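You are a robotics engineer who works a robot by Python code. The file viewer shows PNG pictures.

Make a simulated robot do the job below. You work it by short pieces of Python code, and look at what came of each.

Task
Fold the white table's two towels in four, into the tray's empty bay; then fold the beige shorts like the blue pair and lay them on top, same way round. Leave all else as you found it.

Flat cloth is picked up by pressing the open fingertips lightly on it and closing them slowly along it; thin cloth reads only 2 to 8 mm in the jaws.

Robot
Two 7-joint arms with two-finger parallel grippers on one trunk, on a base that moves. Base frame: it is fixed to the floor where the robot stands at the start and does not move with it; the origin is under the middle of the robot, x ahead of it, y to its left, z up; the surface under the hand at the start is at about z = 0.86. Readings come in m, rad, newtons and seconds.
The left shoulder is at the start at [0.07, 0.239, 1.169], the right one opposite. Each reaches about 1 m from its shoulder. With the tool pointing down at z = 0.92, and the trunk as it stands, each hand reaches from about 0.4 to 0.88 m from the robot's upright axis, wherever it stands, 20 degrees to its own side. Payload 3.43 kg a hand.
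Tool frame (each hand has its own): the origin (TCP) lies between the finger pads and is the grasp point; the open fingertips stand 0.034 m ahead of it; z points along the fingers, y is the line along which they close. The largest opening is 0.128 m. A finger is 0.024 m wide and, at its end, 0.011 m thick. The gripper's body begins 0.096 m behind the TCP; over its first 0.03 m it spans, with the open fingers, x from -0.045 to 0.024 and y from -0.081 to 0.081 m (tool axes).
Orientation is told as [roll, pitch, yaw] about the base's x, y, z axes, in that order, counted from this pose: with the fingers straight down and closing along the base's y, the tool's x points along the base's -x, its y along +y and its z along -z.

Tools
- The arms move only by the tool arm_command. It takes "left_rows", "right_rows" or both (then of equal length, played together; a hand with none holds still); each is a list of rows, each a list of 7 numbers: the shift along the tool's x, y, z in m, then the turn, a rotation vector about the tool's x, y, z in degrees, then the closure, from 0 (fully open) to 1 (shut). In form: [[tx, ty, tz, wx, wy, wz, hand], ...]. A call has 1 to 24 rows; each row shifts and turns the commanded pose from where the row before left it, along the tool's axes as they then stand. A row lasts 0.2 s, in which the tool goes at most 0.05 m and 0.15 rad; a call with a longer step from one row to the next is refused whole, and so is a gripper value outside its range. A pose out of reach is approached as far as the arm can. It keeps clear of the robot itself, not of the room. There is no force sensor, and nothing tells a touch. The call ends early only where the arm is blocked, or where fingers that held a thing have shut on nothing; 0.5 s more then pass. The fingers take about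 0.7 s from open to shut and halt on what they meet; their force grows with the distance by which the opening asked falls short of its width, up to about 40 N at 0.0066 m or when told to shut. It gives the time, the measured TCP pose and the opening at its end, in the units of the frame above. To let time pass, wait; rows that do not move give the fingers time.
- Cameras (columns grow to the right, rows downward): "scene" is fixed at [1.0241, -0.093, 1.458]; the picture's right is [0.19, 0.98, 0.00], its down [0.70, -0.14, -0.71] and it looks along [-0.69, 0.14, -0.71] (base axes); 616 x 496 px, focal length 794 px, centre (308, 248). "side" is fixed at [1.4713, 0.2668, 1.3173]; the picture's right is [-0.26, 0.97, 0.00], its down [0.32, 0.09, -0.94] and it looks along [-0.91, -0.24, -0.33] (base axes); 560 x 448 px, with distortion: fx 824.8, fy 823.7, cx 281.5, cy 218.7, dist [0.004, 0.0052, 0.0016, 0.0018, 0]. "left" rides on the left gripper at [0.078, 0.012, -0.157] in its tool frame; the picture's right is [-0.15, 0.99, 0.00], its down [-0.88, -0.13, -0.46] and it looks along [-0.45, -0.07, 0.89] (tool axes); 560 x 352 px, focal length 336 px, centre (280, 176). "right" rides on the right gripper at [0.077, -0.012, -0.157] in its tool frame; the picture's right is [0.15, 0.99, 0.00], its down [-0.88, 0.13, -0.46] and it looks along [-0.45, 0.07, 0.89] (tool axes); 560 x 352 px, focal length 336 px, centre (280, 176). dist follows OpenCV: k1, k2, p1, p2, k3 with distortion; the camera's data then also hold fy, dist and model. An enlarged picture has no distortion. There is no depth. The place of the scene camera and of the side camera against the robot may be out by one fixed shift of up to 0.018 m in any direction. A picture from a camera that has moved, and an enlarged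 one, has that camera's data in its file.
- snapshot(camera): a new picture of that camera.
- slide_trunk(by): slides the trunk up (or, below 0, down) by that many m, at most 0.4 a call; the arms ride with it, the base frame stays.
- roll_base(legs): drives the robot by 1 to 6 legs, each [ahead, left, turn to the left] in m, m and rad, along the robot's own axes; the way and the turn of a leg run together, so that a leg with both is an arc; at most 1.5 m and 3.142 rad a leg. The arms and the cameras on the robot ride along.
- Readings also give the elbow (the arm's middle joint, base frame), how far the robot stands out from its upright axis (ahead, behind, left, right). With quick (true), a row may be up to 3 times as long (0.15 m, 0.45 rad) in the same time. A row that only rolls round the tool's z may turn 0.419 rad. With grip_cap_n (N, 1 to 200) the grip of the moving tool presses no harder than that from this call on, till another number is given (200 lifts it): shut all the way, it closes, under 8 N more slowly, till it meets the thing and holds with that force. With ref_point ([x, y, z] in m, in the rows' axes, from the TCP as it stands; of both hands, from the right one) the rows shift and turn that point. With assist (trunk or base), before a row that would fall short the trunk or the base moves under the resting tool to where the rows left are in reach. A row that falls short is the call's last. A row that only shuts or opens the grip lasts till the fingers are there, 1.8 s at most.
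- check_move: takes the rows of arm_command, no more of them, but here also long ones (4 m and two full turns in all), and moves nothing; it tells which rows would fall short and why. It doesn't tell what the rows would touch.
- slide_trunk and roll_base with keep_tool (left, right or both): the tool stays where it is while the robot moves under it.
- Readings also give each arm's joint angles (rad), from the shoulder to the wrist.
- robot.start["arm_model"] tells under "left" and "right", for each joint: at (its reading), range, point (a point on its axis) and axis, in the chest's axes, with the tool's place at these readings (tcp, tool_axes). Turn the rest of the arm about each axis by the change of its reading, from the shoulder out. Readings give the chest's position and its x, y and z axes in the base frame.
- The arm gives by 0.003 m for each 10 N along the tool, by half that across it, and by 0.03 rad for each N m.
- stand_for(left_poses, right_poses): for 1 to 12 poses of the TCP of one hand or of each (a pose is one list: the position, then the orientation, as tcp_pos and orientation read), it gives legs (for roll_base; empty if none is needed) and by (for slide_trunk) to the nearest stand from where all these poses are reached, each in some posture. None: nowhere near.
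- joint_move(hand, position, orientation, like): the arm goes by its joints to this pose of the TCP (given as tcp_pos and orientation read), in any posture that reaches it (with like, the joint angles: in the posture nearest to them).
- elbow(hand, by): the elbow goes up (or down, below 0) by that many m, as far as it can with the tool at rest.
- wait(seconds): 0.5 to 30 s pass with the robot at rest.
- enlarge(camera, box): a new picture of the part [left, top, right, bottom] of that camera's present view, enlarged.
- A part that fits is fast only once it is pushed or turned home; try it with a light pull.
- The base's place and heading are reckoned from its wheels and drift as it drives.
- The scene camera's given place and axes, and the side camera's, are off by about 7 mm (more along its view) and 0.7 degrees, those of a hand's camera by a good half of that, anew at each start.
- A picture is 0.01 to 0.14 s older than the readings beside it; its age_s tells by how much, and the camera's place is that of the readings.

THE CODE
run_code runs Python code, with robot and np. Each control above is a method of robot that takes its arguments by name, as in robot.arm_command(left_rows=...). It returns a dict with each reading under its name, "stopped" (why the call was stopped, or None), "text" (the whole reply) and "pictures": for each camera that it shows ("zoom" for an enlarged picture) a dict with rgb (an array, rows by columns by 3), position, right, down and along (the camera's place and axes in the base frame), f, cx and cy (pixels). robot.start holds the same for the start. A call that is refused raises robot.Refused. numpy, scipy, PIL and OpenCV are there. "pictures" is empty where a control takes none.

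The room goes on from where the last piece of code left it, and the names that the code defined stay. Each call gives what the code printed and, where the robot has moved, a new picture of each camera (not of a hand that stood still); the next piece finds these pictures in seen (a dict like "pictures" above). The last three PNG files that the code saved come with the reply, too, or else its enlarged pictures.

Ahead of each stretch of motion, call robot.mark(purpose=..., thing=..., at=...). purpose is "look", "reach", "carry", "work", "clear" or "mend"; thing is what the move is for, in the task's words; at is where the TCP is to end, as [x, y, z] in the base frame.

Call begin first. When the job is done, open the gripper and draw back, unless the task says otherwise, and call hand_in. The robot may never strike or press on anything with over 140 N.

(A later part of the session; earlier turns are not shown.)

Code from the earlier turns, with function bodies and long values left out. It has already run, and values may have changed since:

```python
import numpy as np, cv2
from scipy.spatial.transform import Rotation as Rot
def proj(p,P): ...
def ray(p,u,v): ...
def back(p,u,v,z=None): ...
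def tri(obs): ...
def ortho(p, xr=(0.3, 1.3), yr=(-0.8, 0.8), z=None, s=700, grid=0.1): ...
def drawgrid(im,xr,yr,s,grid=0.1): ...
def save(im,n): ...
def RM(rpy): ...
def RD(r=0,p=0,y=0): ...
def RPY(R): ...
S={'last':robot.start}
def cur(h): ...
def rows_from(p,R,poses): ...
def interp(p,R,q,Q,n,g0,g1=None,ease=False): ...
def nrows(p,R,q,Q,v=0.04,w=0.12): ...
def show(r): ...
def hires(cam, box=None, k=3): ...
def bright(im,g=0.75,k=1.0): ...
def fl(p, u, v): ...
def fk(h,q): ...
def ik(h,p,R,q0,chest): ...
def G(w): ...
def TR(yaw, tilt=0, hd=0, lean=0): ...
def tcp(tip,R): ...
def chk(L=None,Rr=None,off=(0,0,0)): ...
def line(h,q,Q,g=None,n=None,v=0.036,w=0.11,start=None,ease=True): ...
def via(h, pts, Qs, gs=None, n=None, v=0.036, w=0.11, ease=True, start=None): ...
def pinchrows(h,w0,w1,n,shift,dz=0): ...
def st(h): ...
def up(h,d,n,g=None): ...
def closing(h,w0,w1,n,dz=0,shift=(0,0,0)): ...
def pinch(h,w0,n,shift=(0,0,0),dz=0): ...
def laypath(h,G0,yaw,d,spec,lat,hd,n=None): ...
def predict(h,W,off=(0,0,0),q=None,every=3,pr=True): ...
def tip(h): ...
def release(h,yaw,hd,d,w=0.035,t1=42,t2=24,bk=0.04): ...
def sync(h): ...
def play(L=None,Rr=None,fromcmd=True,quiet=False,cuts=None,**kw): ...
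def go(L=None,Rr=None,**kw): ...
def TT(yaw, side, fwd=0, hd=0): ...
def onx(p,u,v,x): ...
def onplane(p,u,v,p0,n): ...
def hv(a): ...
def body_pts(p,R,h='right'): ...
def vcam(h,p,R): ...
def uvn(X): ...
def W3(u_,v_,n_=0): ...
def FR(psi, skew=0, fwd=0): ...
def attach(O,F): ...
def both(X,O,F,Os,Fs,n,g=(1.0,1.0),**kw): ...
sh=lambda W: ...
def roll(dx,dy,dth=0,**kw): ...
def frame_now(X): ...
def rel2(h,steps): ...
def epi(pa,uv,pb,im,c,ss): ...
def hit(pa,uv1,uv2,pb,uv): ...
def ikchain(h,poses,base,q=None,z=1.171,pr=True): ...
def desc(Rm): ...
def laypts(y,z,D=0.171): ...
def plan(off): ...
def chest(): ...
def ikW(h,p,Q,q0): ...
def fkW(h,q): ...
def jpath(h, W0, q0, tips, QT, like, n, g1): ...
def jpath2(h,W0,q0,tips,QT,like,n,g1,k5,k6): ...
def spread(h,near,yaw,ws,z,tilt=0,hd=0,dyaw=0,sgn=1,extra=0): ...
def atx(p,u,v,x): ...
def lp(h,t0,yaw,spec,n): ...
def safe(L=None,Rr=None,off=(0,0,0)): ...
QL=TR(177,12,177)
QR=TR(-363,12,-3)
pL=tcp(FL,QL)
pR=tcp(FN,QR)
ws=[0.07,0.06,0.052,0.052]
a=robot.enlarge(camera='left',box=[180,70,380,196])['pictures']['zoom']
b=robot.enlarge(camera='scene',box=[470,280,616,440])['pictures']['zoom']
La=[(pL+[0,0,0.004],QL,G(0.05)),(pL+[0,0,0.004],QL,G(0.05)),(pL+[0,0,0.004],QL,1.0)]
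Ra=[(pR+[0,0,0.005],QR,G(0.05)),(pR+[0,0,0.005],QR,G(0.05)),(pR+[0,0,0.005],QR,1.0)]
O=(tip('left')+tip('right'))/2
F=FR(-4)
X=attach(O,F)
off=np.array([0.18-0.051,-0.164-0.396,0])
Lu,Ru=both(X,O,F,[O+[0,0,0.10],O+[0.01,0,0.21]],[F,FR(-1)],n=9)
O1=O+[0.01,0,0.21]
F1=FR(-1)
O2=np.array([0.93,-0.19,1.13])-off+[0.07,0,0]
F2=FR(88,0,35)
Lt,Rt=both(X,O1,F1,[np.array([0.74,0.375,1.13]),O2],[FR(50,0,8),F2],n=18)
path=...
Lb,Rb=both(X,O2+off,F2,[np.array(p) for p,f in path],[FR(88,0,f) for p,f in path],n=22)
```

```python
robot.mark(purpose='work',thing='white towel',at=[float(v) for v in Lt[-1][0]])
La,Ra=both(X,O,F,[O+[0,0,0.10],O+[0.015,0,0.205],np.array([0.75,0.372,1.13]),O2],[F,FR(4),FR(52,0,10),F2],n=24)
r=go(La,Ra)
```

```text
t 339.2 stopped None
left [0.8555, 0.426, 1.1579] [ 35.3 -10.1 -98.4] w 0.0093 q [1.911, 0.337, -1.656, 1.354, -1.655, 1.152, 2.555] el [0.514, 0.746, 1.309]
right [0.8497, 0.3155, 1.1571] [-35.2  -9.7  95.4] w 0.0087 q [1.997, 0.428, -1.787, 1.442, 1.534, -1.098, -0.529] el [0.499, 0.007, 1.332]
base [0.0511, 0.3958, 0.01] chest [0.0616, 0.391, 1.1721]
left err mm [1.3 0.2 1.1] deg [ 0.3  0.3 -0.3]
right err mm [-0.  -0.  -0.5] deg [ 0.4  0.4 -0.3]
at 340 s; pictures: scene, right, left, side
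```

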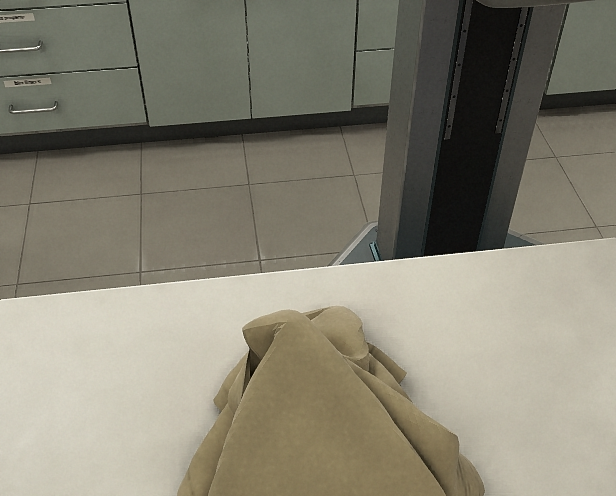

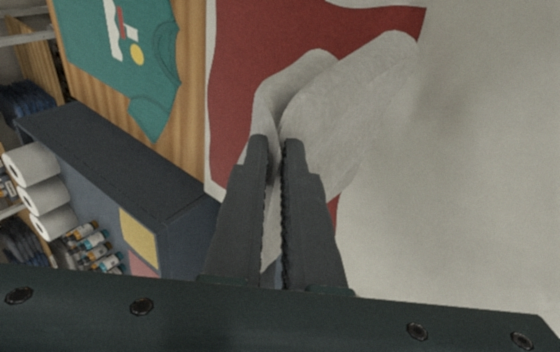

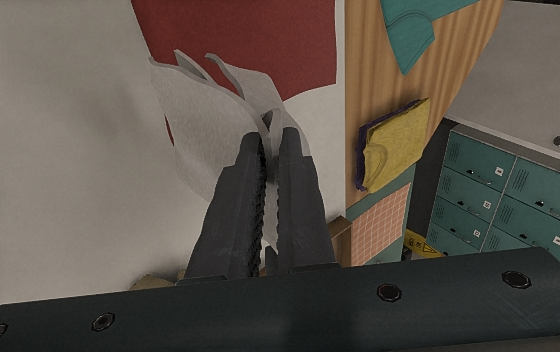

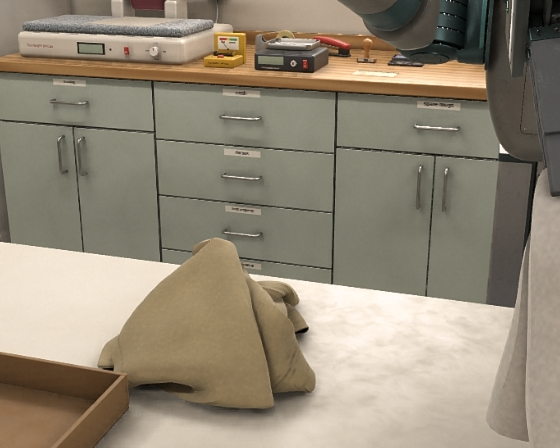

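```python
robot.mark(purpose='carry',thing='white towel',at=[1.0,-0.19,1.157])
r=roll(0.125,-0.558,-0.008)
O,F=frame_now(X); print(O,F.round(2))
```

```text
t 344.4 stopped None
left [0.9781, -0.1273, 1.1572] [ 35.3 -10.1 -98.7] w 0.0093 q [1.911, 0.337, -1.656, 1.354, -1.655, 1.152, 2.555] el [0.638, 0.194, 1.308]
right [0.9717, -0.2376, 1.1565] [-35.3  -9.5  95.5] w 0.0087 q [1.995, 0.429, -1.789, 1.447, 1.531, -1.096, -0.531] el [0.62, -0.545, 1.332]
base [0.1777, -0.1601, 0.006] chest [0.1843, -0.159, 1.172]
[ 0.99311699 -0.18326626  1.12929768] [[ 0.04  0.82  0.57]
 [ 1.   -0.03 -0.02]
 [-0.    0.57 -0.82]]
at 345 s; pictures: scene, right, left, side
```

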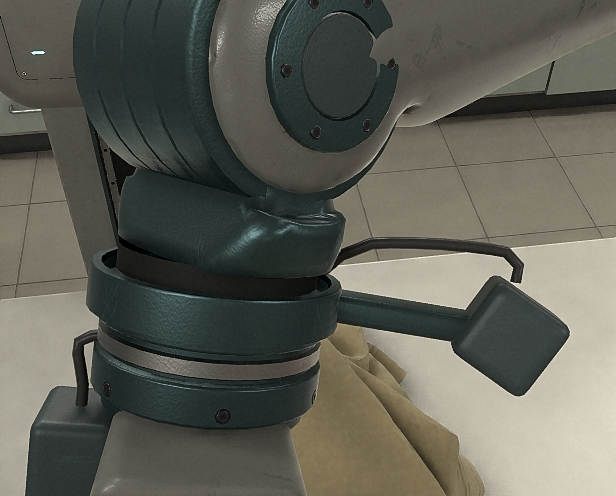

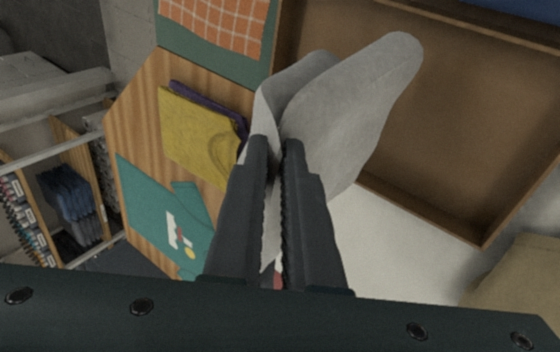

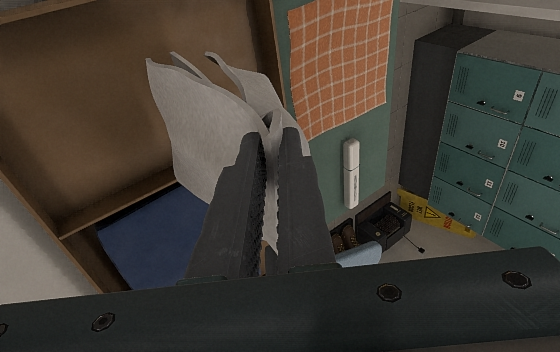

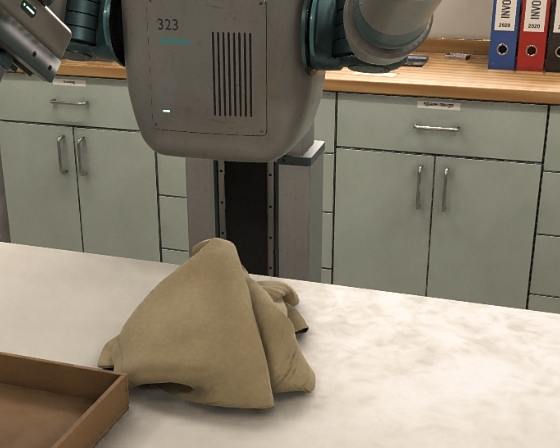

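```python
pl_,pr_=seen['left'],seen['right']
print('near-left rim corner',back(pr_,482,251,0.90).round(3),' left rim pt',back(pr_,357,184,0.90).round(3),'divider',back(pr_,420,12,0.90).round(3),back(pr_,555,50,0.90).round(3))
print('far rim',back(pr_,275,20,0.90).round(3),back(pl_,268,10,0.90).round(3),back(pl_,282,95,0.9).round(3),'divider near',back(pl_,60,237,0.9).round(3),back(pl_,175,183,0.9).round(3))
print(tri([(pl_,147,58),(pr_,352,180)]))
for z in(0.93,0.95):
    print(z,[back(pl_,*uv,z).round(3).tolist() for uv in[(147,58),(172,52),(208,53),(175,178)]],[back(pr_,*uv,z).round(3).tolist() for uv in[(420,45),(330,52),(352,180)]])
```

```text
near-left rim corner [ 0.829 -0.056  0.9  ]  left rim pt [ 0.998 -0.061  0.9  ] divider [ 0.995 -0.283  0.9  ] [ 0.876 -0.281  0.9  ]
far rim [ 1.167 -0.234  0.9  ] [ 1.15  -0.124  0.9  ] [ 1.148 -0.238  0.9  ] divider near [ 0.82  -0.272  0.9  ] [ 0.96  -0.283  0.9  ]
(array([ 0.98420825, -0.10877066,  0.96098945]), [0.004925506096328618, 0.004925506096328756])
0.93 [[0.986, -0.117, 0.93], [1.011, -0.12, 0.93], [1.047, -0.134, 0.93], [0.959, -0.255, 0.93]] [[0.977, -0.262, 0.93], [1.067, -0.229, 0.93], [0.998, -0.085, 0.93]]
0.95 [[0.981, -0.111, 0.95], [1.005, -0.114, 0.95], [1.04, -0.128, 0.95], [0.957, -0.242, 0.95]] [[0.973, -0.266, 0.95], [1.057, -0.235, 0.95], [0.992, -0.1, 0.95]]
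at 345 s; pictures: none, as the robot has not moved
```

```python
print(back(seen['side'],127,375,0.90).round(3))
path=[((1.072,-0.177,1.095),40),((1.098,-0.178,1.06),43),((1.085,-0.177,1.028),43),((1.035,-0.175,0.985),42),((0.975,-0.173,0.936),40),((0.922,-0.171,0.896),38)]
Lb,Rb=both(X,O,F,[np.array(p) for p,f in path],[FR(88,0,f) for p,f in path],n=20)
safe(Lb,Rb);chk(Lb,Rb)
print(body_pts(*Lb[-1][:2]).round(3)[[0,1,4,5]],body_pts(*Rb[-1][:2]).round(3)[[0,1,4,5]])
```

```text
[ 0.816 -0.067  0.9  ]
left lowest elbow [0.65 0.25 1.15] end [0.65 0.25 1.15] maxerr 0.0 
  qmin [ 1.52  0.25 -1.8   1.08 -2.27  0.89  2.43] 
  qmax [ 1.89  0.48 -1.66  1.79 -1.67  1.13  2.99]
right lowest elbow [ 0.65 -0.57  1.21] end [ 0.65 -0.57  1.21] maxerr 0.0 
  qmin [ 1.7   0.32 -1.93  1.16  0.9  -1.08 -0.65] 
  qmax [ 1.98  0.5  -1.79  1.84  1.52 -0.85  0.02]
every row is in reach
[[ 0.776 -0.136  0.954]
 [ 0.758 -0.129  0.977]
 [ 0.786 -0.069  0.942]
 [ 0.768 -0.062  0.965]] [[ 0.9   -0.2    1.054]
 [ 0.882 -0.206  1.077]
 [ 0.907 -0.268  1.043]
 [ 0.889 -0.273  1.066]]
at 346 s; pictures: scene, side
```

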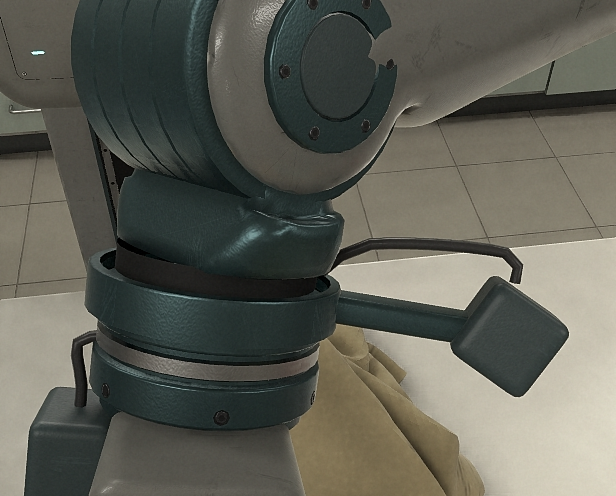

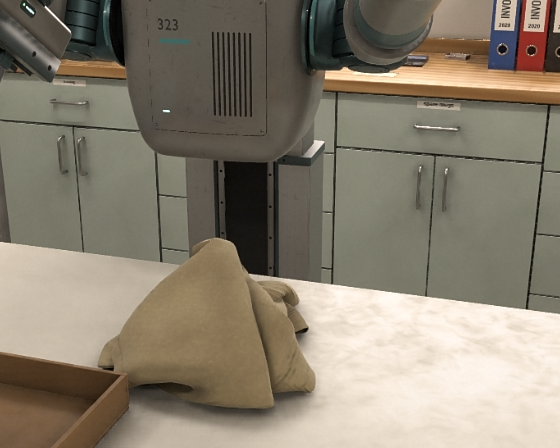

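```python
robot.mark(purpose='carry',thing='white towel',at=[float(v) for v in Lb[-1][0]])
r=go(Lb,Rb)
```

```text
t 351.3 stopped None
left [0.9032, -0.112, 0.9236] [ 38.5  -9.7 -98.8] w 0.0093 q [1.386, 0.487, -1.487, 1.791, -2.311, 1.206, 2.864] el [0.633, 0.255, 1.103]
right [0.8979, -0.2229, 0.9236] [-38.6  -9.3  96.1] w 0.009 q [1.71, 0.49, -1.943, 1.841, 0.888, -0.974, 0.044] el [0.641, -0.57, 1.215]
base [0.1777, -0.1601, 0.008] chest [0.1835, -0.1583, 1.1724]
left err mm [-0.6  3.1  1.8] deg [ 0.4  0.1 -0.1]
right err mm [-1.4  2.5  1. ] deg [ 0.5 -0.  -0.2]
at 351 s; pictures: scene, right, left, side
```

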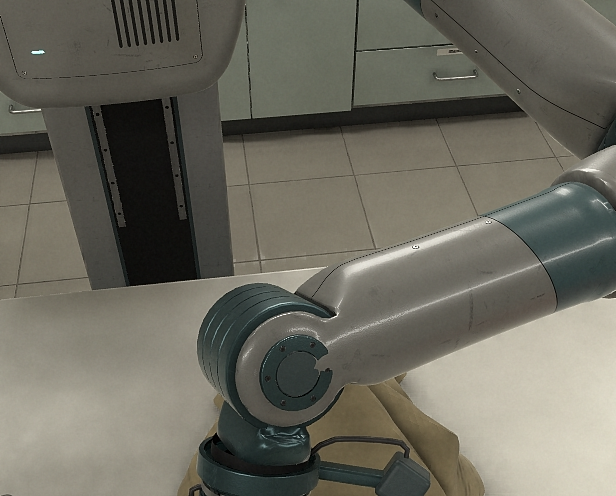

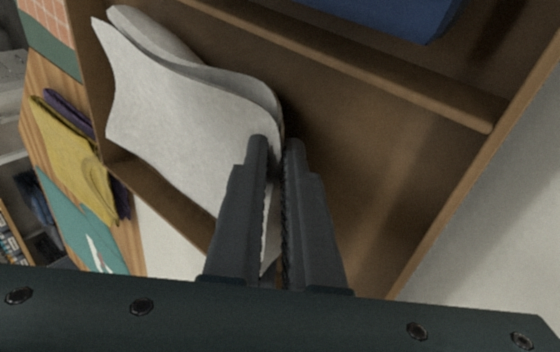

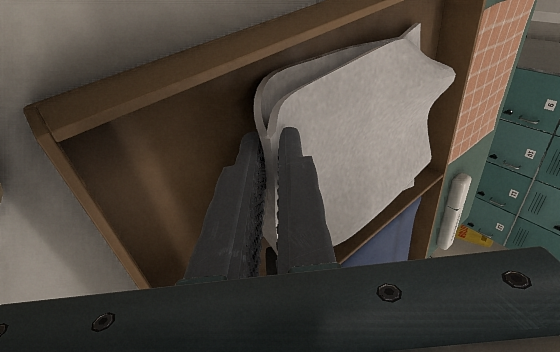

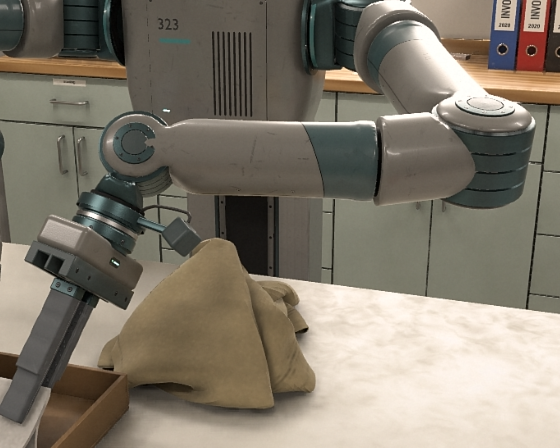

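```python
HL=hires('left',[230,0,480,270],k=3); HRr=hires('right',[70,0,310,240],k=3)
save(np.hstack([bright(HL['rgb'],0.9,1.15)[:720],bright(HRr['rgb'],0.9,1.1)]),'h.png')
oL=ortho(HL,(0.84,1.18),(-0.32,-0.03),z=0.885,s=1600,grid=0.05); oR=ortho(HRr,(0.84,1.18),(-0.32,-0.03),z=0.885,s=1600,grid=0.05)
save(np.hstack([oL,oR]),'o.png')
```

```text
at 351 s; pictures: h.png, o.png
```

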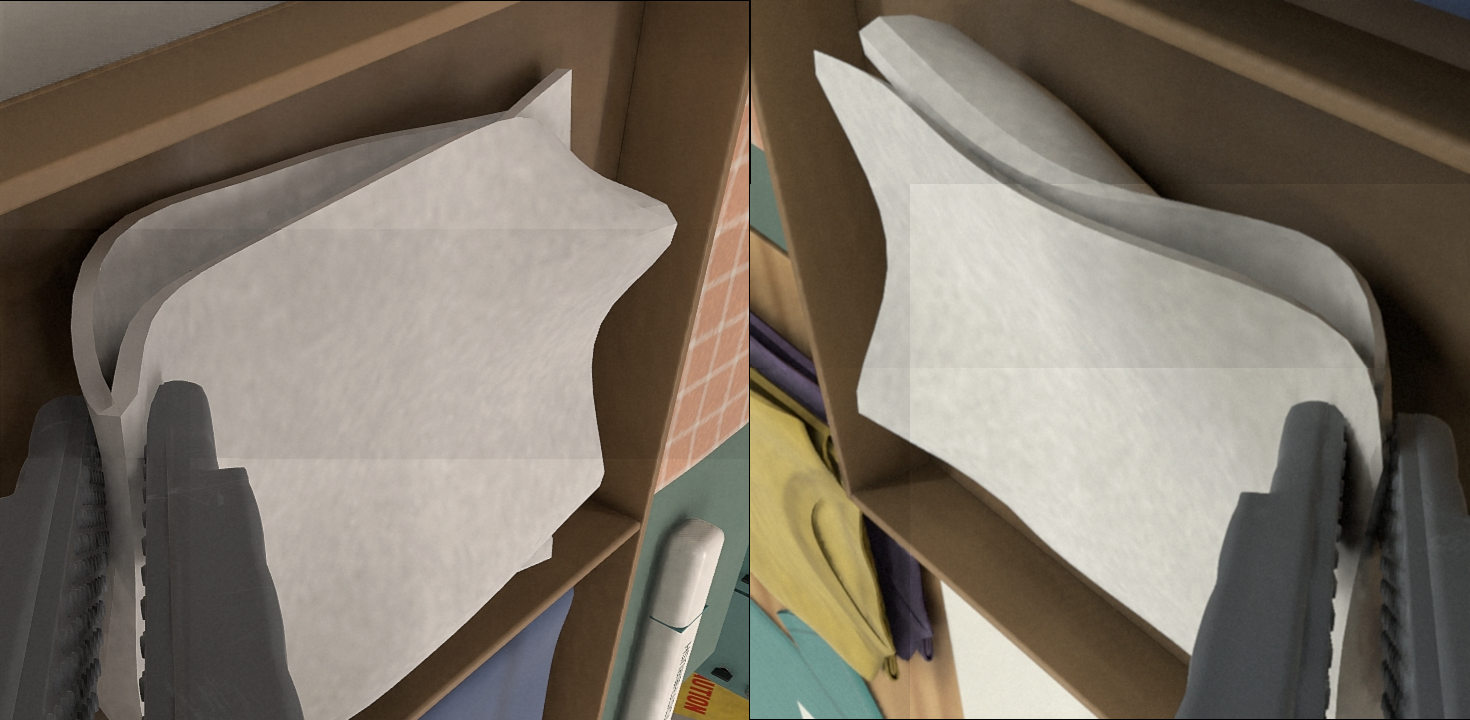

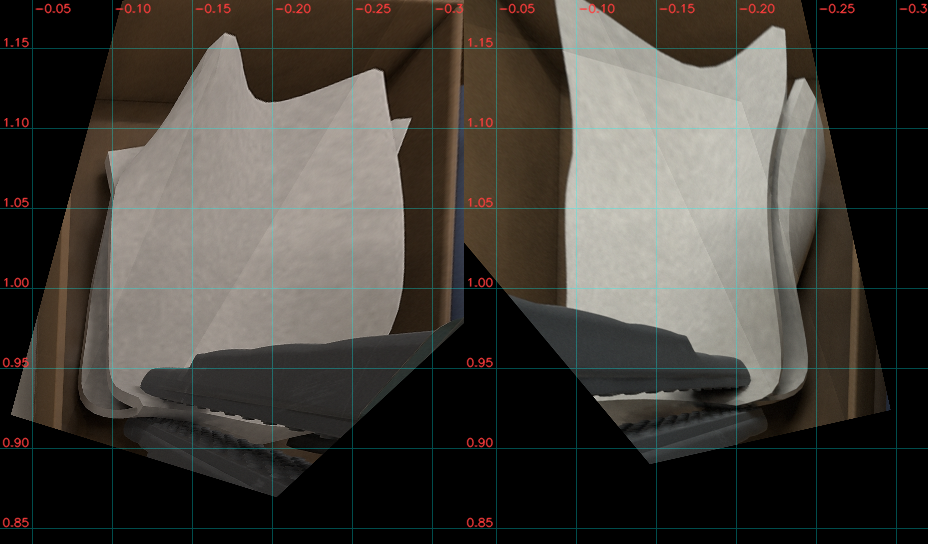

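```python
print('peak',tri([(HL,672,222),(HRr,108,405)]))
print('rcorner',tri([(HL,603,475),(HRr,66,52)]))
print('valley',tri([(HL,594,340),(HRr,136,250)]))
print('lower r',tri([(HL,552,545),(HRr,125,20)]))
print('lowerL',back(HL,571,69,0.868).round(3),back(HL,520,118,0.88).round(3),back(HL,520,118,0.90).round(3))
a=robot.enlarge(camera='left',box=[370,10,470,110])['pictures']['zoom']; save(bright(a['rgb'],0.9,1.2),'a.png')
```

```text
peak (array([ 1.1047906 , -0.14162794,  0.9143866 ]), [0.004613561108201536, 0.004613561108201319])
rcorner (array([ 1.11296954, -0.24324921,  0.90179419]), [0.004252526715439714, 0.00425252671543931])
valley (array([ 1.10754053, -0.18761866,  0.89492996]), [0.0047094411775968886, 0.00470944117759686])
lower r (array([ 1.08453191, -0.25761213,  0.9002938 ]), [0.0028749430690584244, 0.0028749430690589773])
lowerL [ 1.113 -0.108  0.868] [ 1.071 -0.107  0.88 ] [ 1.041 -0.093  0.9  ]
at 351 s; pictures: a.png
```

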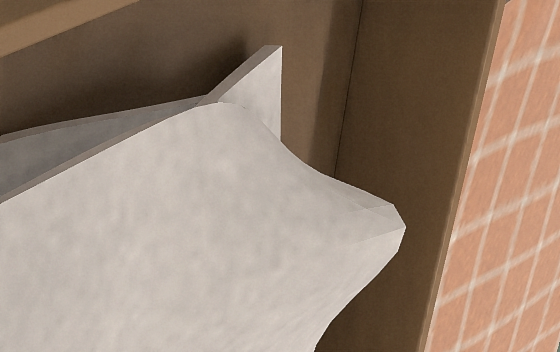

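```python
O,F=frame_now(X)
path=[((0.975,-0.174,0.955),38),((1.03,-0.176,1.015),37),((1.065,-0.177,1.05),35)]
Lb,Rb=both(X,O,F,[np.array(p) for p,f in path],[FR(88,0,f) for p,f in path],n=10)
safe(Lb,Rb)
robot.mark(purpose='mend',thing='white towel',at=[float(v) for v in Lb[-1][0]])
r=go(Lb,Rb)
a=robot.enlarge(camera='left',box=[130,10,330,136])['pictures']['zoom']; save(bright(a['rgb'],0.9,1.2),'a.png'); Za=a
```

```text
left lowest elbow [0.64 0.25 1.11] end [0.67 0.16 1.19] maxerr 0.0 
  qmin [ 1.4   0.25 -1.48  1.1  -2.28  1.19  2.36] 
  qmax [ 1.61  0.47 -1.36  1.76 -1.92  1.21  2.85]
right lowest elbow [ 0.65 -0.57  1.22] end [ 0.66 -0.5   1.27] maxerr 0.0 
  qmin [ 1.73  0.33 -1.94  1.18  0.94 -0.99 -0.68] 
  qmax [ 1.83  0.49 -1.8   1.81  1.5  -0.92 -0.01]
t 354.0 stopped None
left [1.0488, -0.1195, 1.0776] [ 35.6 -10.3 -98.6] w 0.0093 q [1.618, 0.25, -1.36, 1.103, -1.918, 1.206, 2.344] el [0.668, 0.159, 1.199]
right [1.0431, -0.2306, 1.0767] [-35.5  -9.8  95.6] w 0.0087 q [1.836, 0.332, -1.803, 1.194, 1.499, -0.979, -0.667] el [0.653, -0.505, 1.274]
base [0.1777, -0.1601, 0.008] chest [0.1845, -0.1584, 1.172]
left err mm [0.6 1.7 0.8] deg [ 0.1  0.1 -0.5]
right err mm [-0.6  0.9 -0.9] deg [ 0.6  0.1 -0.1]
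at 355 s; pictures: scene, right, left, side, a.png
```

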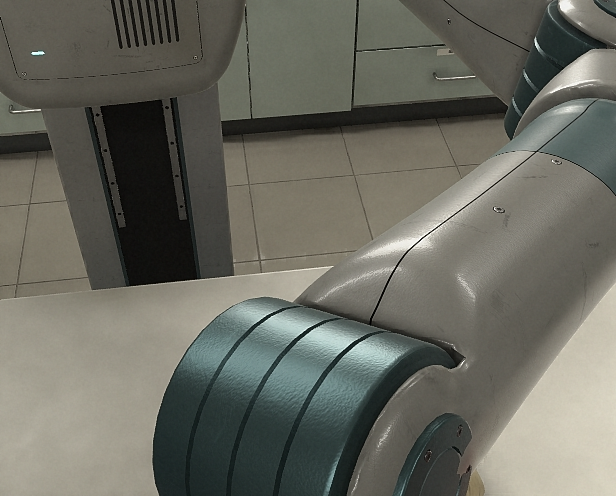

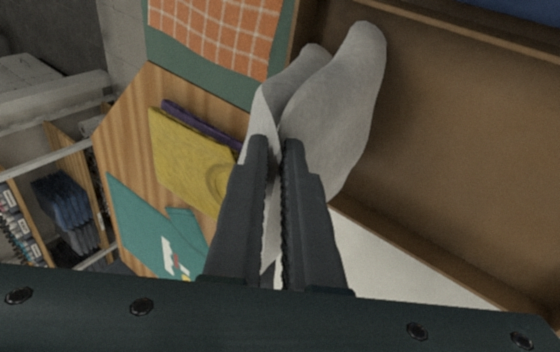

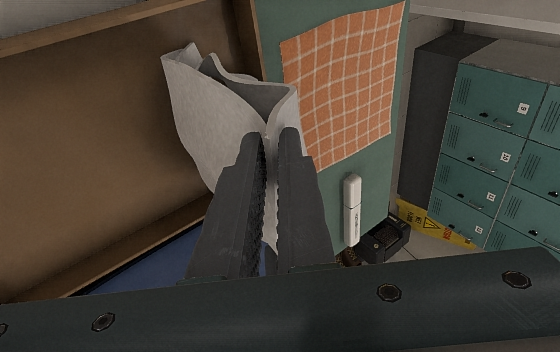

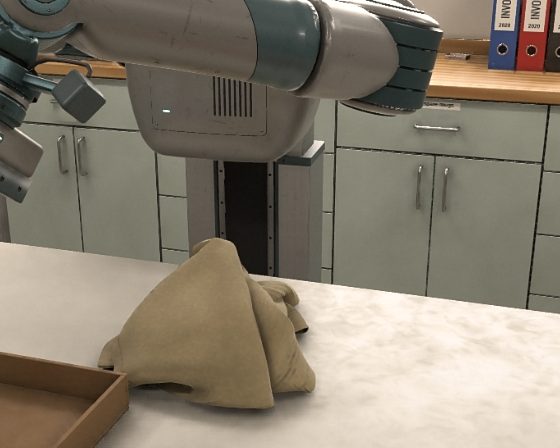

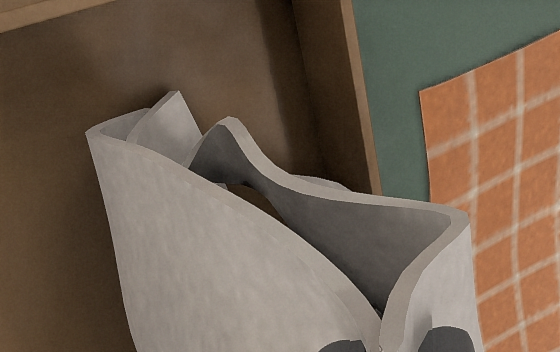

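```python
for nm,uv in dict(nearOuterBend=(87,130),nearOuterTip=(150,110),nearInner=(175,92),nearInner2=(200,140),farBend=(225,120),farTip=(190,165),gap1=(235,186),farLow=(330,182)).items():
    print(nm,[back(Za,*uv,z).round(3).tolist() for z in(0.867,0.885,0.90)])
a=robot.enlarge(camera='left',box=[150,30,250,93])['pictures']['zoom']; save(cv2.resize(bright(a['rgb'],0.75,1.25),None,fx=1.6,fy=1.6),'a.png')
b=robot.enlarge(camera='right',box=[240,5,420,160])['pictures']['zoom']; save(bright(b['rgb'],0.9,1.1),'b.png')
print([back(seen['right'],*uv,0.868).round(3).tolist() for uv in[(368,22),(318,45)]])
```

```text
nearOuterBend [[1.068, -0.109, 0.867], [1.063, -0.104, 0.885], [1.059, -0.099, 0.9]]
nearOuterTip [[1.091, -0.111, 0.867], [1.085, -0.105, 0.885], [1.08, -0.1, 0.9]]
nearInner [[1.101, -0.108, 0.867], [1.095, -0.103, 0.885], [1.09, -0.098, 0.9]]
nearInner2 [[1.105, -0.127, 0.867], [1.098, -0.12, 0.885], [1.093, -0.115, 0.9]]
farBend [[1.116, -0.123, 0.867], [1.109, -0.117, 0.885], [1.103, -0.112, 0.9]]
farTip [[1.098, -0.134, 0.867], [1.092, -0.127, 0.885], [1.087, -0.121, 0.9]]
gap1 [[1.113, -0.147, 0.867], [1.106, -0.14, 0.885], [1.1, -0.134, 0.9]]
farLow [[1.153, -0.162, 0.867], [1.143, -0.153, 0.885], [1.136, -0.146, 0.9]]
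[[1.1, -0.265, 0.868], [1.148, -0.229, 0.868]]
at 355 s; pictures: a.png, b.png
```

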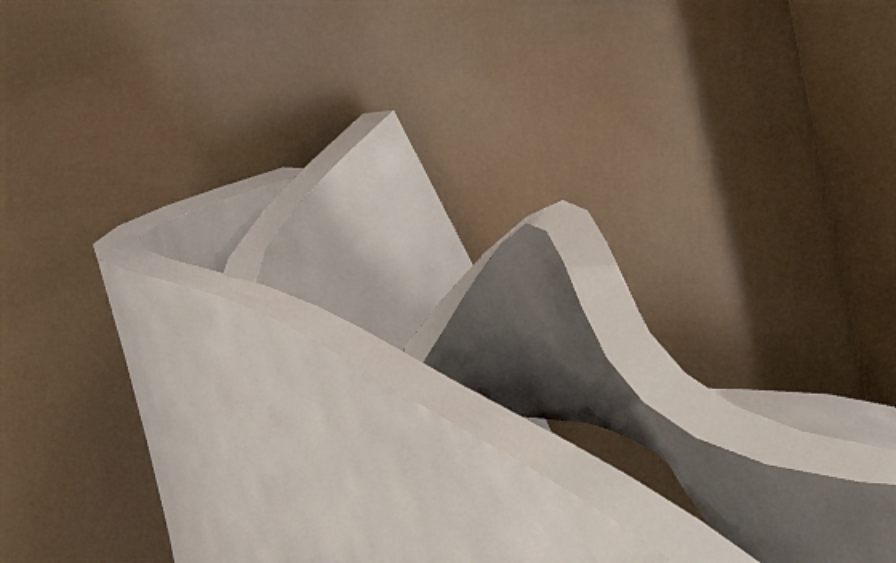

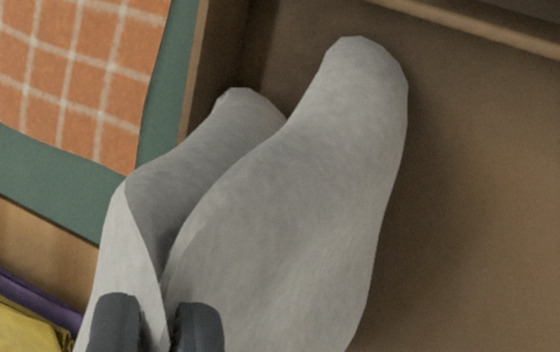

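```python
O,F=frame_now(X)
Lb,Rb=both(X,O,F,[np.array((1.058,-0.177,1.092))],[FR(88,0,28)],n=4)
safe(Lb,Rb);chk(Lb,Rb)
r=go(Lb,Rb)
a=robot.enlarge(camera='left',box=[130,10,330,136])['pictures']['zoom']; save(bright(a['rgb'],0.9,1.2),'a.png'); Za=a
```

```text
left lowest elbow [0.68 0.15 1.2 ] end [0.68 0.12 1.23] maxerr 0.0 
  qmin [ 1.63  0.17 -1.35  0.91 -1.89  1.24  2.23] 
  qmax [ 1.69  0.23 -1.32  1.07 -1.79  1.35  2.33]
right lowest elbow [ 0.66 -0.5   1.27] end [ 0.66 -0.48  1.29] maxerr 0.0 
  qmin [ 1.84  0.27 -1.79  1.01  1.55 -1.16 -0.84] 
  qmax [ 1.87  0.32 -1.74  1.15  1.68 -1.02 -0.72]
every row is in reach
t 356.6 stopped None
left [1.0446, -0.1206, 1.1225] [ 28.4 -10.7 -97. ] w 0.0093 q [1.702, 0.168, -1.319, 0.904, -1.787, 1.353, 2.227] el [0.67, 0.124, 1.236]
right [1.0389, -0.231, 1.1216] [-28.4 -10.5  94.2] w 0.0087 q [1.88, 0.271, -1.752, 1.016, 1.689, -1.148, -0.831] el [0.653, -0.479, 1.295]
base [0.1777, -0.1601, 0.008] chest [0.1847, -0.1584, 1.1718]
left err mm [0.  0.7 1.6] deg [ 0.3  0.1 -0.2]
right err mm [-1.3  0.6 -0.2] deg [ 0.4  0.1 -0.4]
at 358 s; pictures: scene, right, left, side, a.png
```

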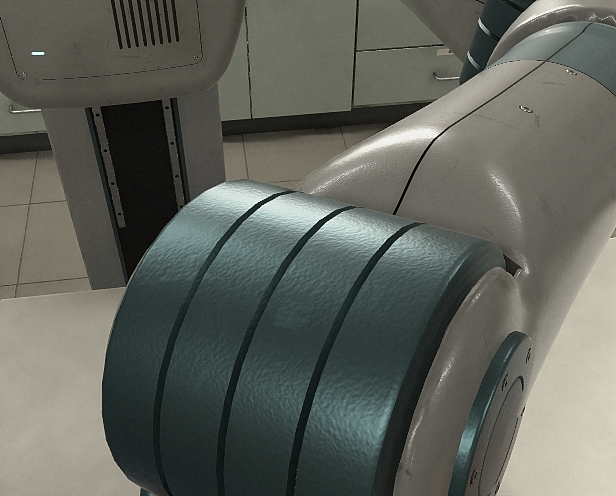

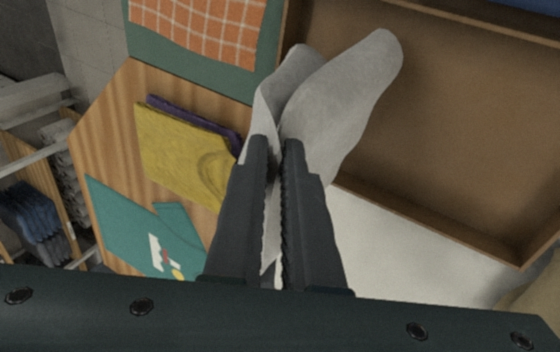

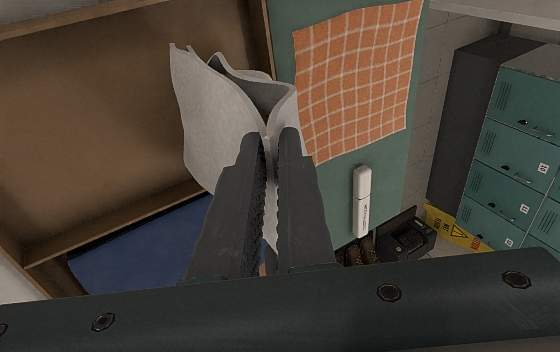

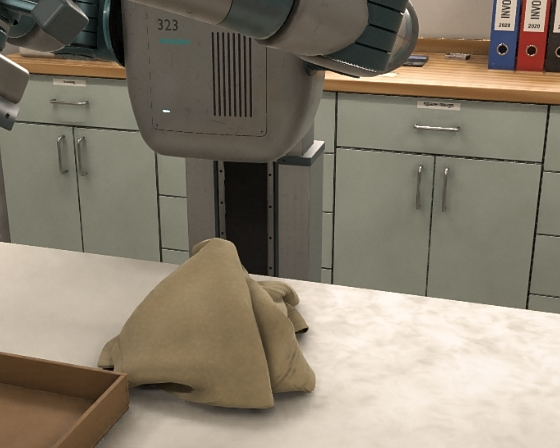

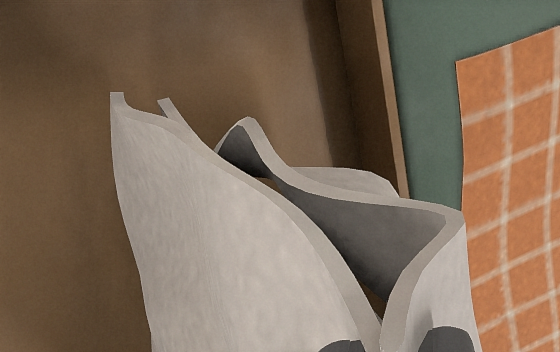

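```python
O,F=frame_now(X)
path=[((0.975,-0.175,1.078),19),((0.992,-0.175,1.045),18),((1.035,-0.176,1.012),20),((1.056,-0.177,1.02),24),((1.06,-0.177,1.085),28)]
Lb,Rb=both(X,O,F,[np.array(p) for p,f in path],[FR(88,0,f) for p,f in path],n=18)
safe(Lb,Rb);chk(Lb,Rb)
r=go(Lb,Rb)
a=robot.enlarge(camera='left',box=[130,10,330,136])['pictures']['zoom']; save(bright(a['rgb'],0.9,1.2),'a.png'); Za=a
```

```text
left lowest elbow [0.68 0.12 1.19] end [0.68 0.12 1.23] maxerr 0.0 
  qmin [ 1.61  0.16 -1.34  0.88 -1.79  1.32  2.22] 
  qmax [ 1.69  0.27 -1.31  1.2  -1.7   1.5   2.43]
right lowest elbow [ 0.67 -0.48  1.25] end [ 0.66 -0.48  1.29] maxerr 0.0 
  qmin [ 1.79  0.26 -1.78  0.99  1.69 -1.25 -0.86] 
  qmax [ 1.92  0.36 -1.76  1.27  1.77 -1.12 -0.68]
every row is in reach
t 363.3 stopped None
left [1.0467, -0.1201, 1.1144] [ 27.8 -11.  -97. ] w 0.009 q [1.691, 0.162, -1.321, 0.887, -1.778, 1.347, 2.213] el [0.67, 0.122, 1.232]
right [1.0409, -0.2309, 1.1146] [-27.9 -10.5  94.5] w 0.0084 q [1.868, 0.267, -1.749, 1.002, 1.691, -1.148, -0.846] el [0.655, -0.477, 1.29]
base [0.1777, -0.1601, 0.008] chest [0.1849, -0.1585, 1.1722]
left err mm [0.1 1.2 0.5] deg [ 0.1  0.8 -0.3]
right err mm [-1.3  0.7 -0.2] deg [0.3 0.6 0. ]
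at 364 s; pictures: scene, right, left, side, a.png
```

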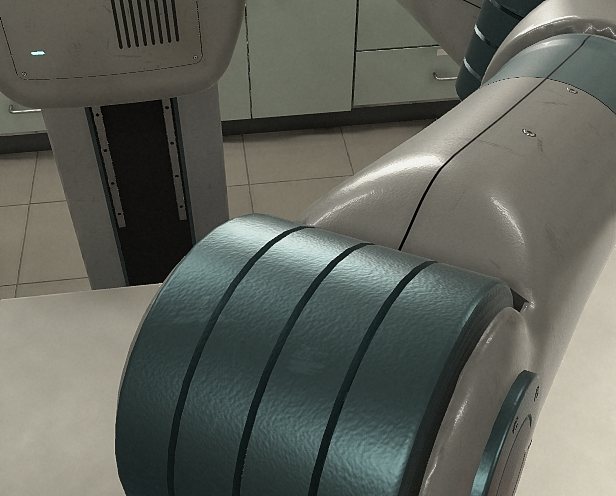

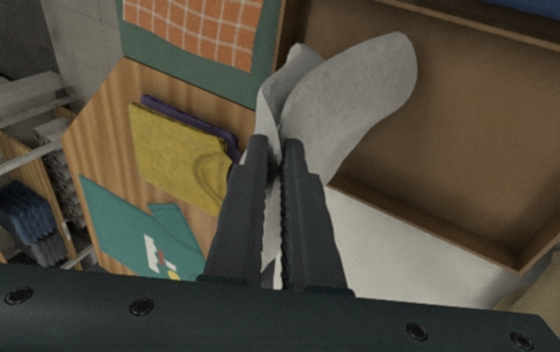

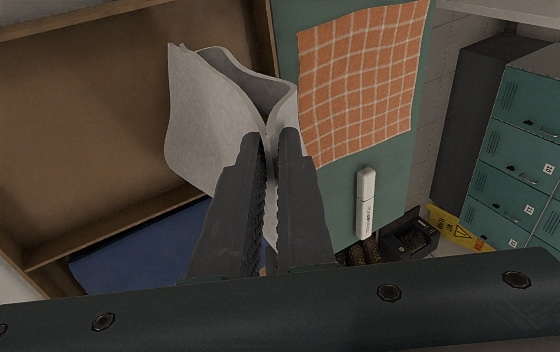

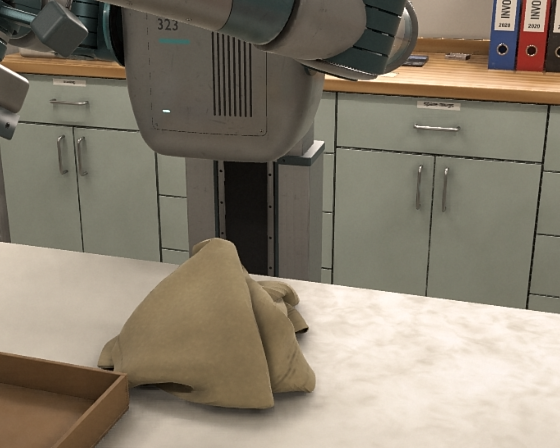

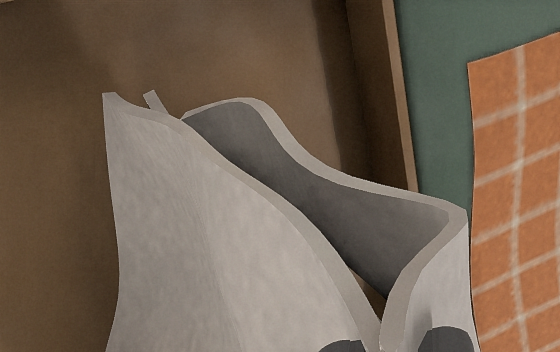

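```python
O,F=frame_now(X)
path=[((1.074,-0.177,1.066),29),((1.05,-0.176,1.043),30),((1.008,-0.175,1.005),33),((0.957,-0.173,0.948),36),((0.908,-0.171,0.897),37)]
Lb,Rb=both(X,O,F,[np.array(p) for p,f in path],[FR(88,0,f) for p,f in path],n=16)
safe(Lb,Rb);chk(Lb,Rb)
robot.mark(purpose='carry',thing='white towel',at=[float(v) for v in Lb[-1][0]])
r=go(Lb,Rb)
a=robot.enlarge(camera='left',box=[330,0,490,130])['pictures']['zoom']; save(bright(a['rgb'],0.9,1.2),'a.png'); Za=a
```

```text
left lowest elbow [0.64 0.26 1.1 ] end [0.64 0.26 1.1 ] maxerr 0.0 
  qmin [ 1.37  0.15 -1.47  0.86 -2.31  1.22  2.2 ] 
  qmax [ 1.67  0.49 -1.33  1.83 -1.79  1.31  2.89]
right lowest elbow [ 0.65 -0.58  1.21] end [ 0.65 -0.58  1.21] maxerr 0.0 
  qmin [ 1.71  0.25 -1.93  0.97  0.91 -1.13 -0.87] 
  qmax [ 1.84  0.5  -1.76  1.88  1.68 -0.95  0.04]
every row is in reach
t 369.8 stopped None
left [0.8893, -0.1122, 0.9247] [ 37.  -10.  -98.6] w 0.009 q [1.389, 0.494, -1.482, 1.826, -2.285, 1.232, 2.88] el [0.632, 0.259, 1.104]
right [0.884, -0.2225, 0.9243] [-37.4  -9.2  95.7] w 0.0084 q [1.735, 0.49, -1.965, 1.876, 0.909, -0.983, 0.07] el [0.64, -0.57, 1.224]
base [0.1777, -0.1601, 0.008] chest [0.1835, -0.1583, 1.1719]
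left err mm [-0.9  3.   1.5] deg [ 0.3  0.6 -0.2]
right err mm [-1.8  3.   0.4] deg [ 0.3  0.1 -0.4]
at 370 s; pictures: scene, right, left, side, a.png
```

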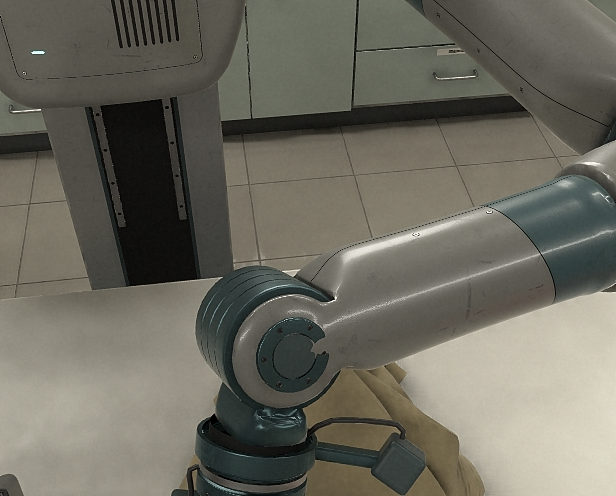

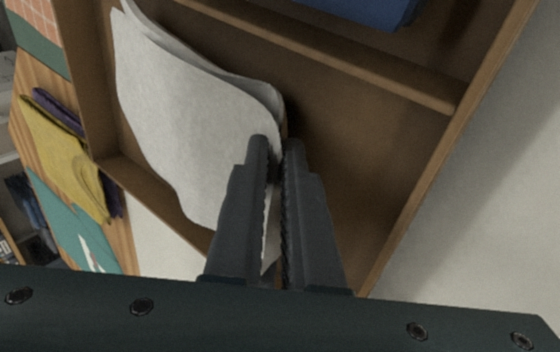

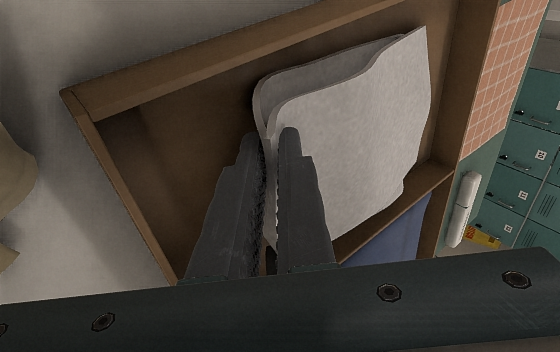

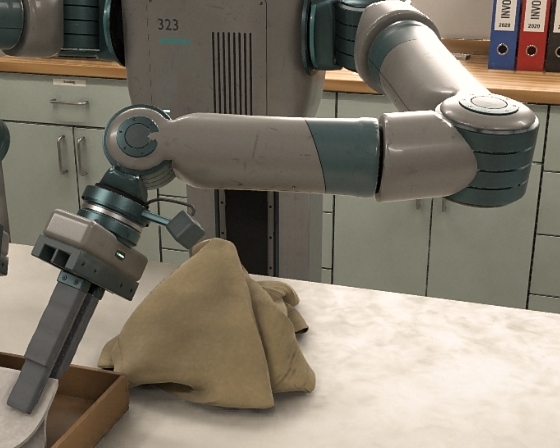

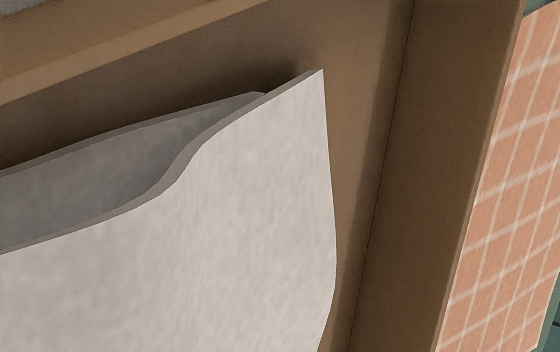

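```python
O,F=frame_now(X)
steps=[(0,0,0,37,0.02),(-0.002,0.002,0,37,0.034),(-0.004,0.002,0.002,37,0.034),(-0.012,0,0.01,37,0.034),(-0.022,0,0.025,36,0.034),(-0.034,0,0.04,34,0.034),(-0.040,0.004,0.06,30,0.034),(-0.036,0.02,0.085,25,0.034)]
La=rel2('left',steps);Ra=rel2('right',steps)
rolls=[0,0,0,0,2,5,9,14]
La=[(p,Q@Rot.from_euler('z',a,degrees=True).as_matrix(),g) for (p,Q,g),a in zip(La,rolls)]
QLh=TR(225,15,0);QRh=TR(-274,15,0)
La+=via('left',[tcp((0.89,-0.07,1.08),QLh)],[QLh],[G(0.05)],n=6,start=La[-1])
Ra+=via('right',[tcp((0.90,-0.27,1.08),QRh)],[QRh],[G(0.05)],n=6,start=Ra[-1])
safe(La,Ra);chk(La,Ra)
robot.mark(purpose='clear',thing='white towel',at=[float(v) for v in La[-1][0]])
r=go(La,Ra)
```

```text
left lowest elbow [0.64 0.26 1.1 ] end [0.65 0.21 1.26] maxerr 0.0 
  qmin [ 1.38  0.38 -1.48  1.48 -2.3   1.23  1.87] 
  qmax [ 1.78  0.55 -1.41  2.   -1.63  1.68  2.93]
right lowest elbow [ 0.64 -0.57  1.22] end [ 0.63 -0.54  1.33] maxerr 0.0 
  qmin [ 1.73  0.42 -1.97  1.47  0.91 -1.41 -0.47] 
  qmax [ 2.01  0.57 -1.82  2.04  1.75 -0.98  0.1 ]
every row is in reach
t 378.2 stopped None
left [0.8818, -0.0688, 1.1147] [  10.2   10.6 -134.4] w 0.051 q [1.751, 0.37, -1.381, 1.473, -1.663, 1.726, 1.861] el [0.649, 0.209, 1.252]
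right [0.8905, -0.2685, 1.1122] [-14.6  -1.4  85.8] w 0.0507 q [2.033, 0.41, -1.857, 1.475, 1.78, -1.384, -0.468] el [0.618, -0.537, 1.345]
base [0.1777, -0.1601, 0.008] chest [0.1838, -0.1584, 1.1722]
left err mm [0.6 1.2 1.9] deg [ 0.4  0.3 -0.3]
right err mm [-0.7  1.5 -0.6] deg [ 0.4  0.3 -0.3]
at 378 s; pictures: scene, right, left, side
```

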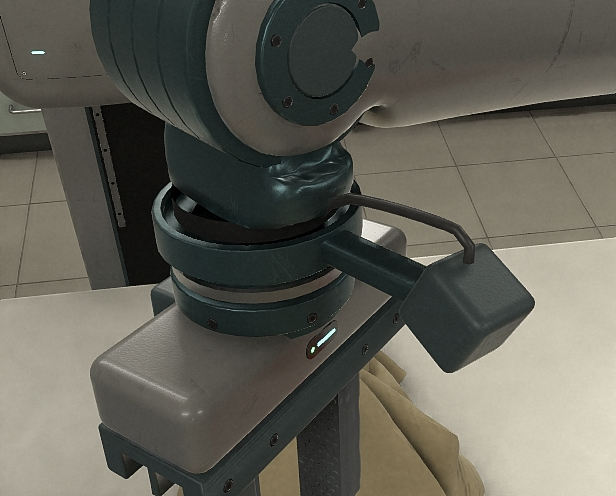

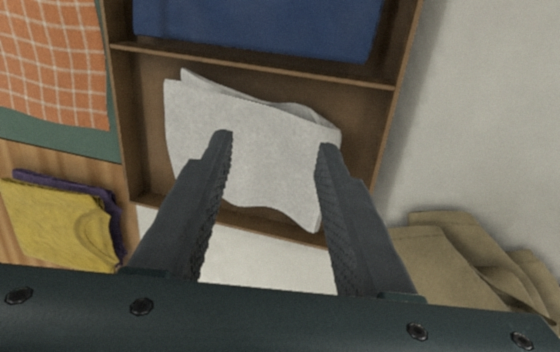

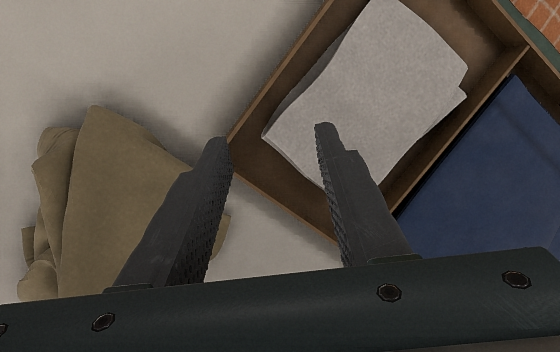

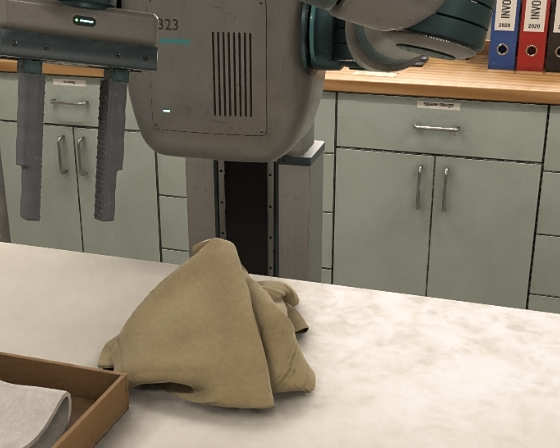

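```python
HL=hires('left',[220,0,500,250],k=2); HRr=hires('right',[100,20,420,260],k=2)
oL=ortho(HL,(0.8,1.18),(-0.32,-0.03),z=0.885,s=1500,grid=0.05); oR=ortho(HRr,(0.8,1.18),(-0.32,-0.03),z=0.885,s=1500,grid=0.05)
save(np.hstack([oL,oR]),'o.png')
print(tri([(seen['left'],262,138),(seen['right'],318,232)]),tri([(seen['left'],467,67),(seen['right'],164,80)]),tri([(seen['left'],467,96),(seen['right'],181,68)]))
b=robot.enlarge(camera='side',box=[0,340,140,448])['pictures']['zoom']; save(b['rgb'],'b.png')
```

```text
(array([ 0.87940683, -0.08522042,  0.90548249]), [0.0017330668729112048, 0.0017330668729111354]) (array([ 1.09512795, -0.24995779,  0.8856305 ]), [0.003816950799697411, 0.003816950799697134]) (array([ 1.06590294, -0.26898553,  0.89439891]), [0.003498030342204273, 0.0034980303422047277])
at 378 s; pictures: o.png, b.png
```

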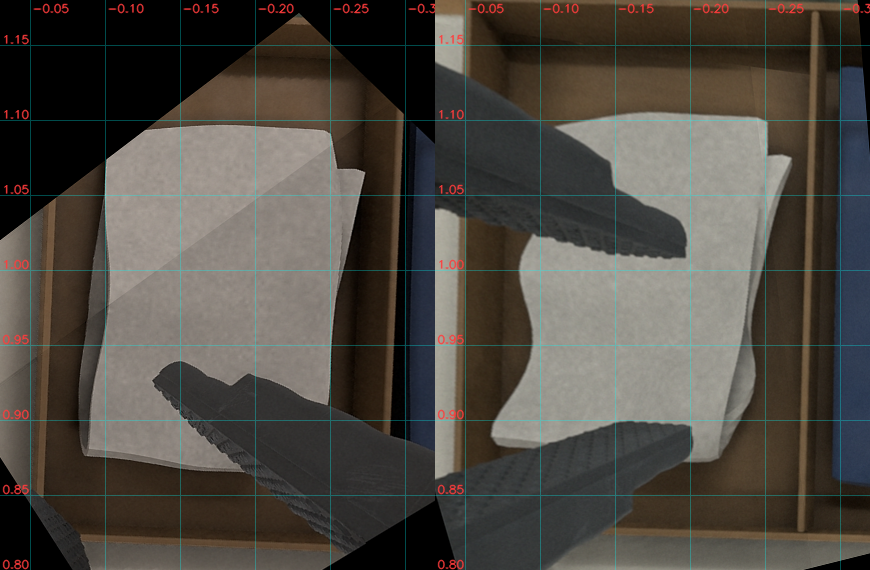

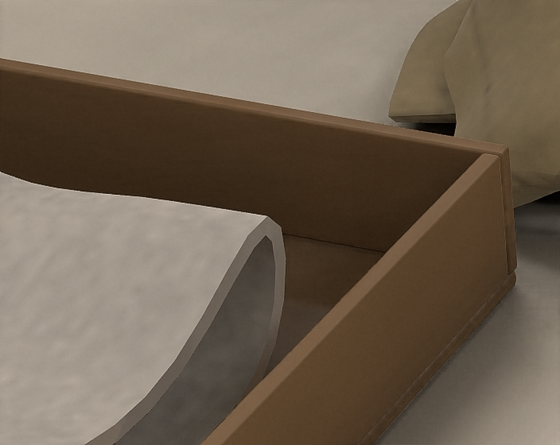

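```python
robot.mark(purpose='reach',thing='red towel',at=[0.97,0.66,1.08])
r=roll(-0.004,0.55,-0.006)
QL=TR(88,22,-2);QR=TR(-272,22,-2)
La=via('left',[tcp((0.99,0.655,1.04),QL)],[QL],[G(0.10)],n=18,start=st('left'))
Ra=via('right',[tcp((0.98,0.285,1.04),QR)],[QR],[G(0.10)],n=18,start=st('right'))
safe(La,Ra);chk(La,Ra)
```

```text
t 381.5 stopped None
left [0.8803, 0.4746, 1.1148] [  10.2   10.6 -134.5] w 0.051 q [1.751, 0.372, -1.379, 1.475, -1.663, 1.726, 1.862] el [0.649, 0.755, 1.252]
right [0.8887, 0.2743, 1.1119] [-14.6  -1.5  85.6] w 0.0507 q [2.033, 0.412, -1.857, 1.477, 1.778, -1.384, -0.468] el [0.615, 0.008, 1.345]
base [0.1786, 0.3878, 0.002] chest [0.1823, 0.3869, 1.1722]
left lowest elbow [0.62 0.85 1.23] end [0.62 0.85 1.23] maxerr 0.0 
  qmin [ 1.72  0.38 -1.51  1.31 -1.74  1.45 -0.91] 
  qmax [ 1.74  0.61 -1.39  1.48 -1.67  1.72  1.76]
right lowest elbow [0.65 0.04 1.31] end [0.65 0.04 1.31] maxerr 0.0 
  qmin [ 1.93  0.32 -1.9   1.29  1.64 -1.38 -0.57] 
  qmax [ 2.03  0.41 -1.86  1.47  1.77 -1.26 -0.48]
every row is in reach
at 382 s; pictures: scene, right, left, side
```

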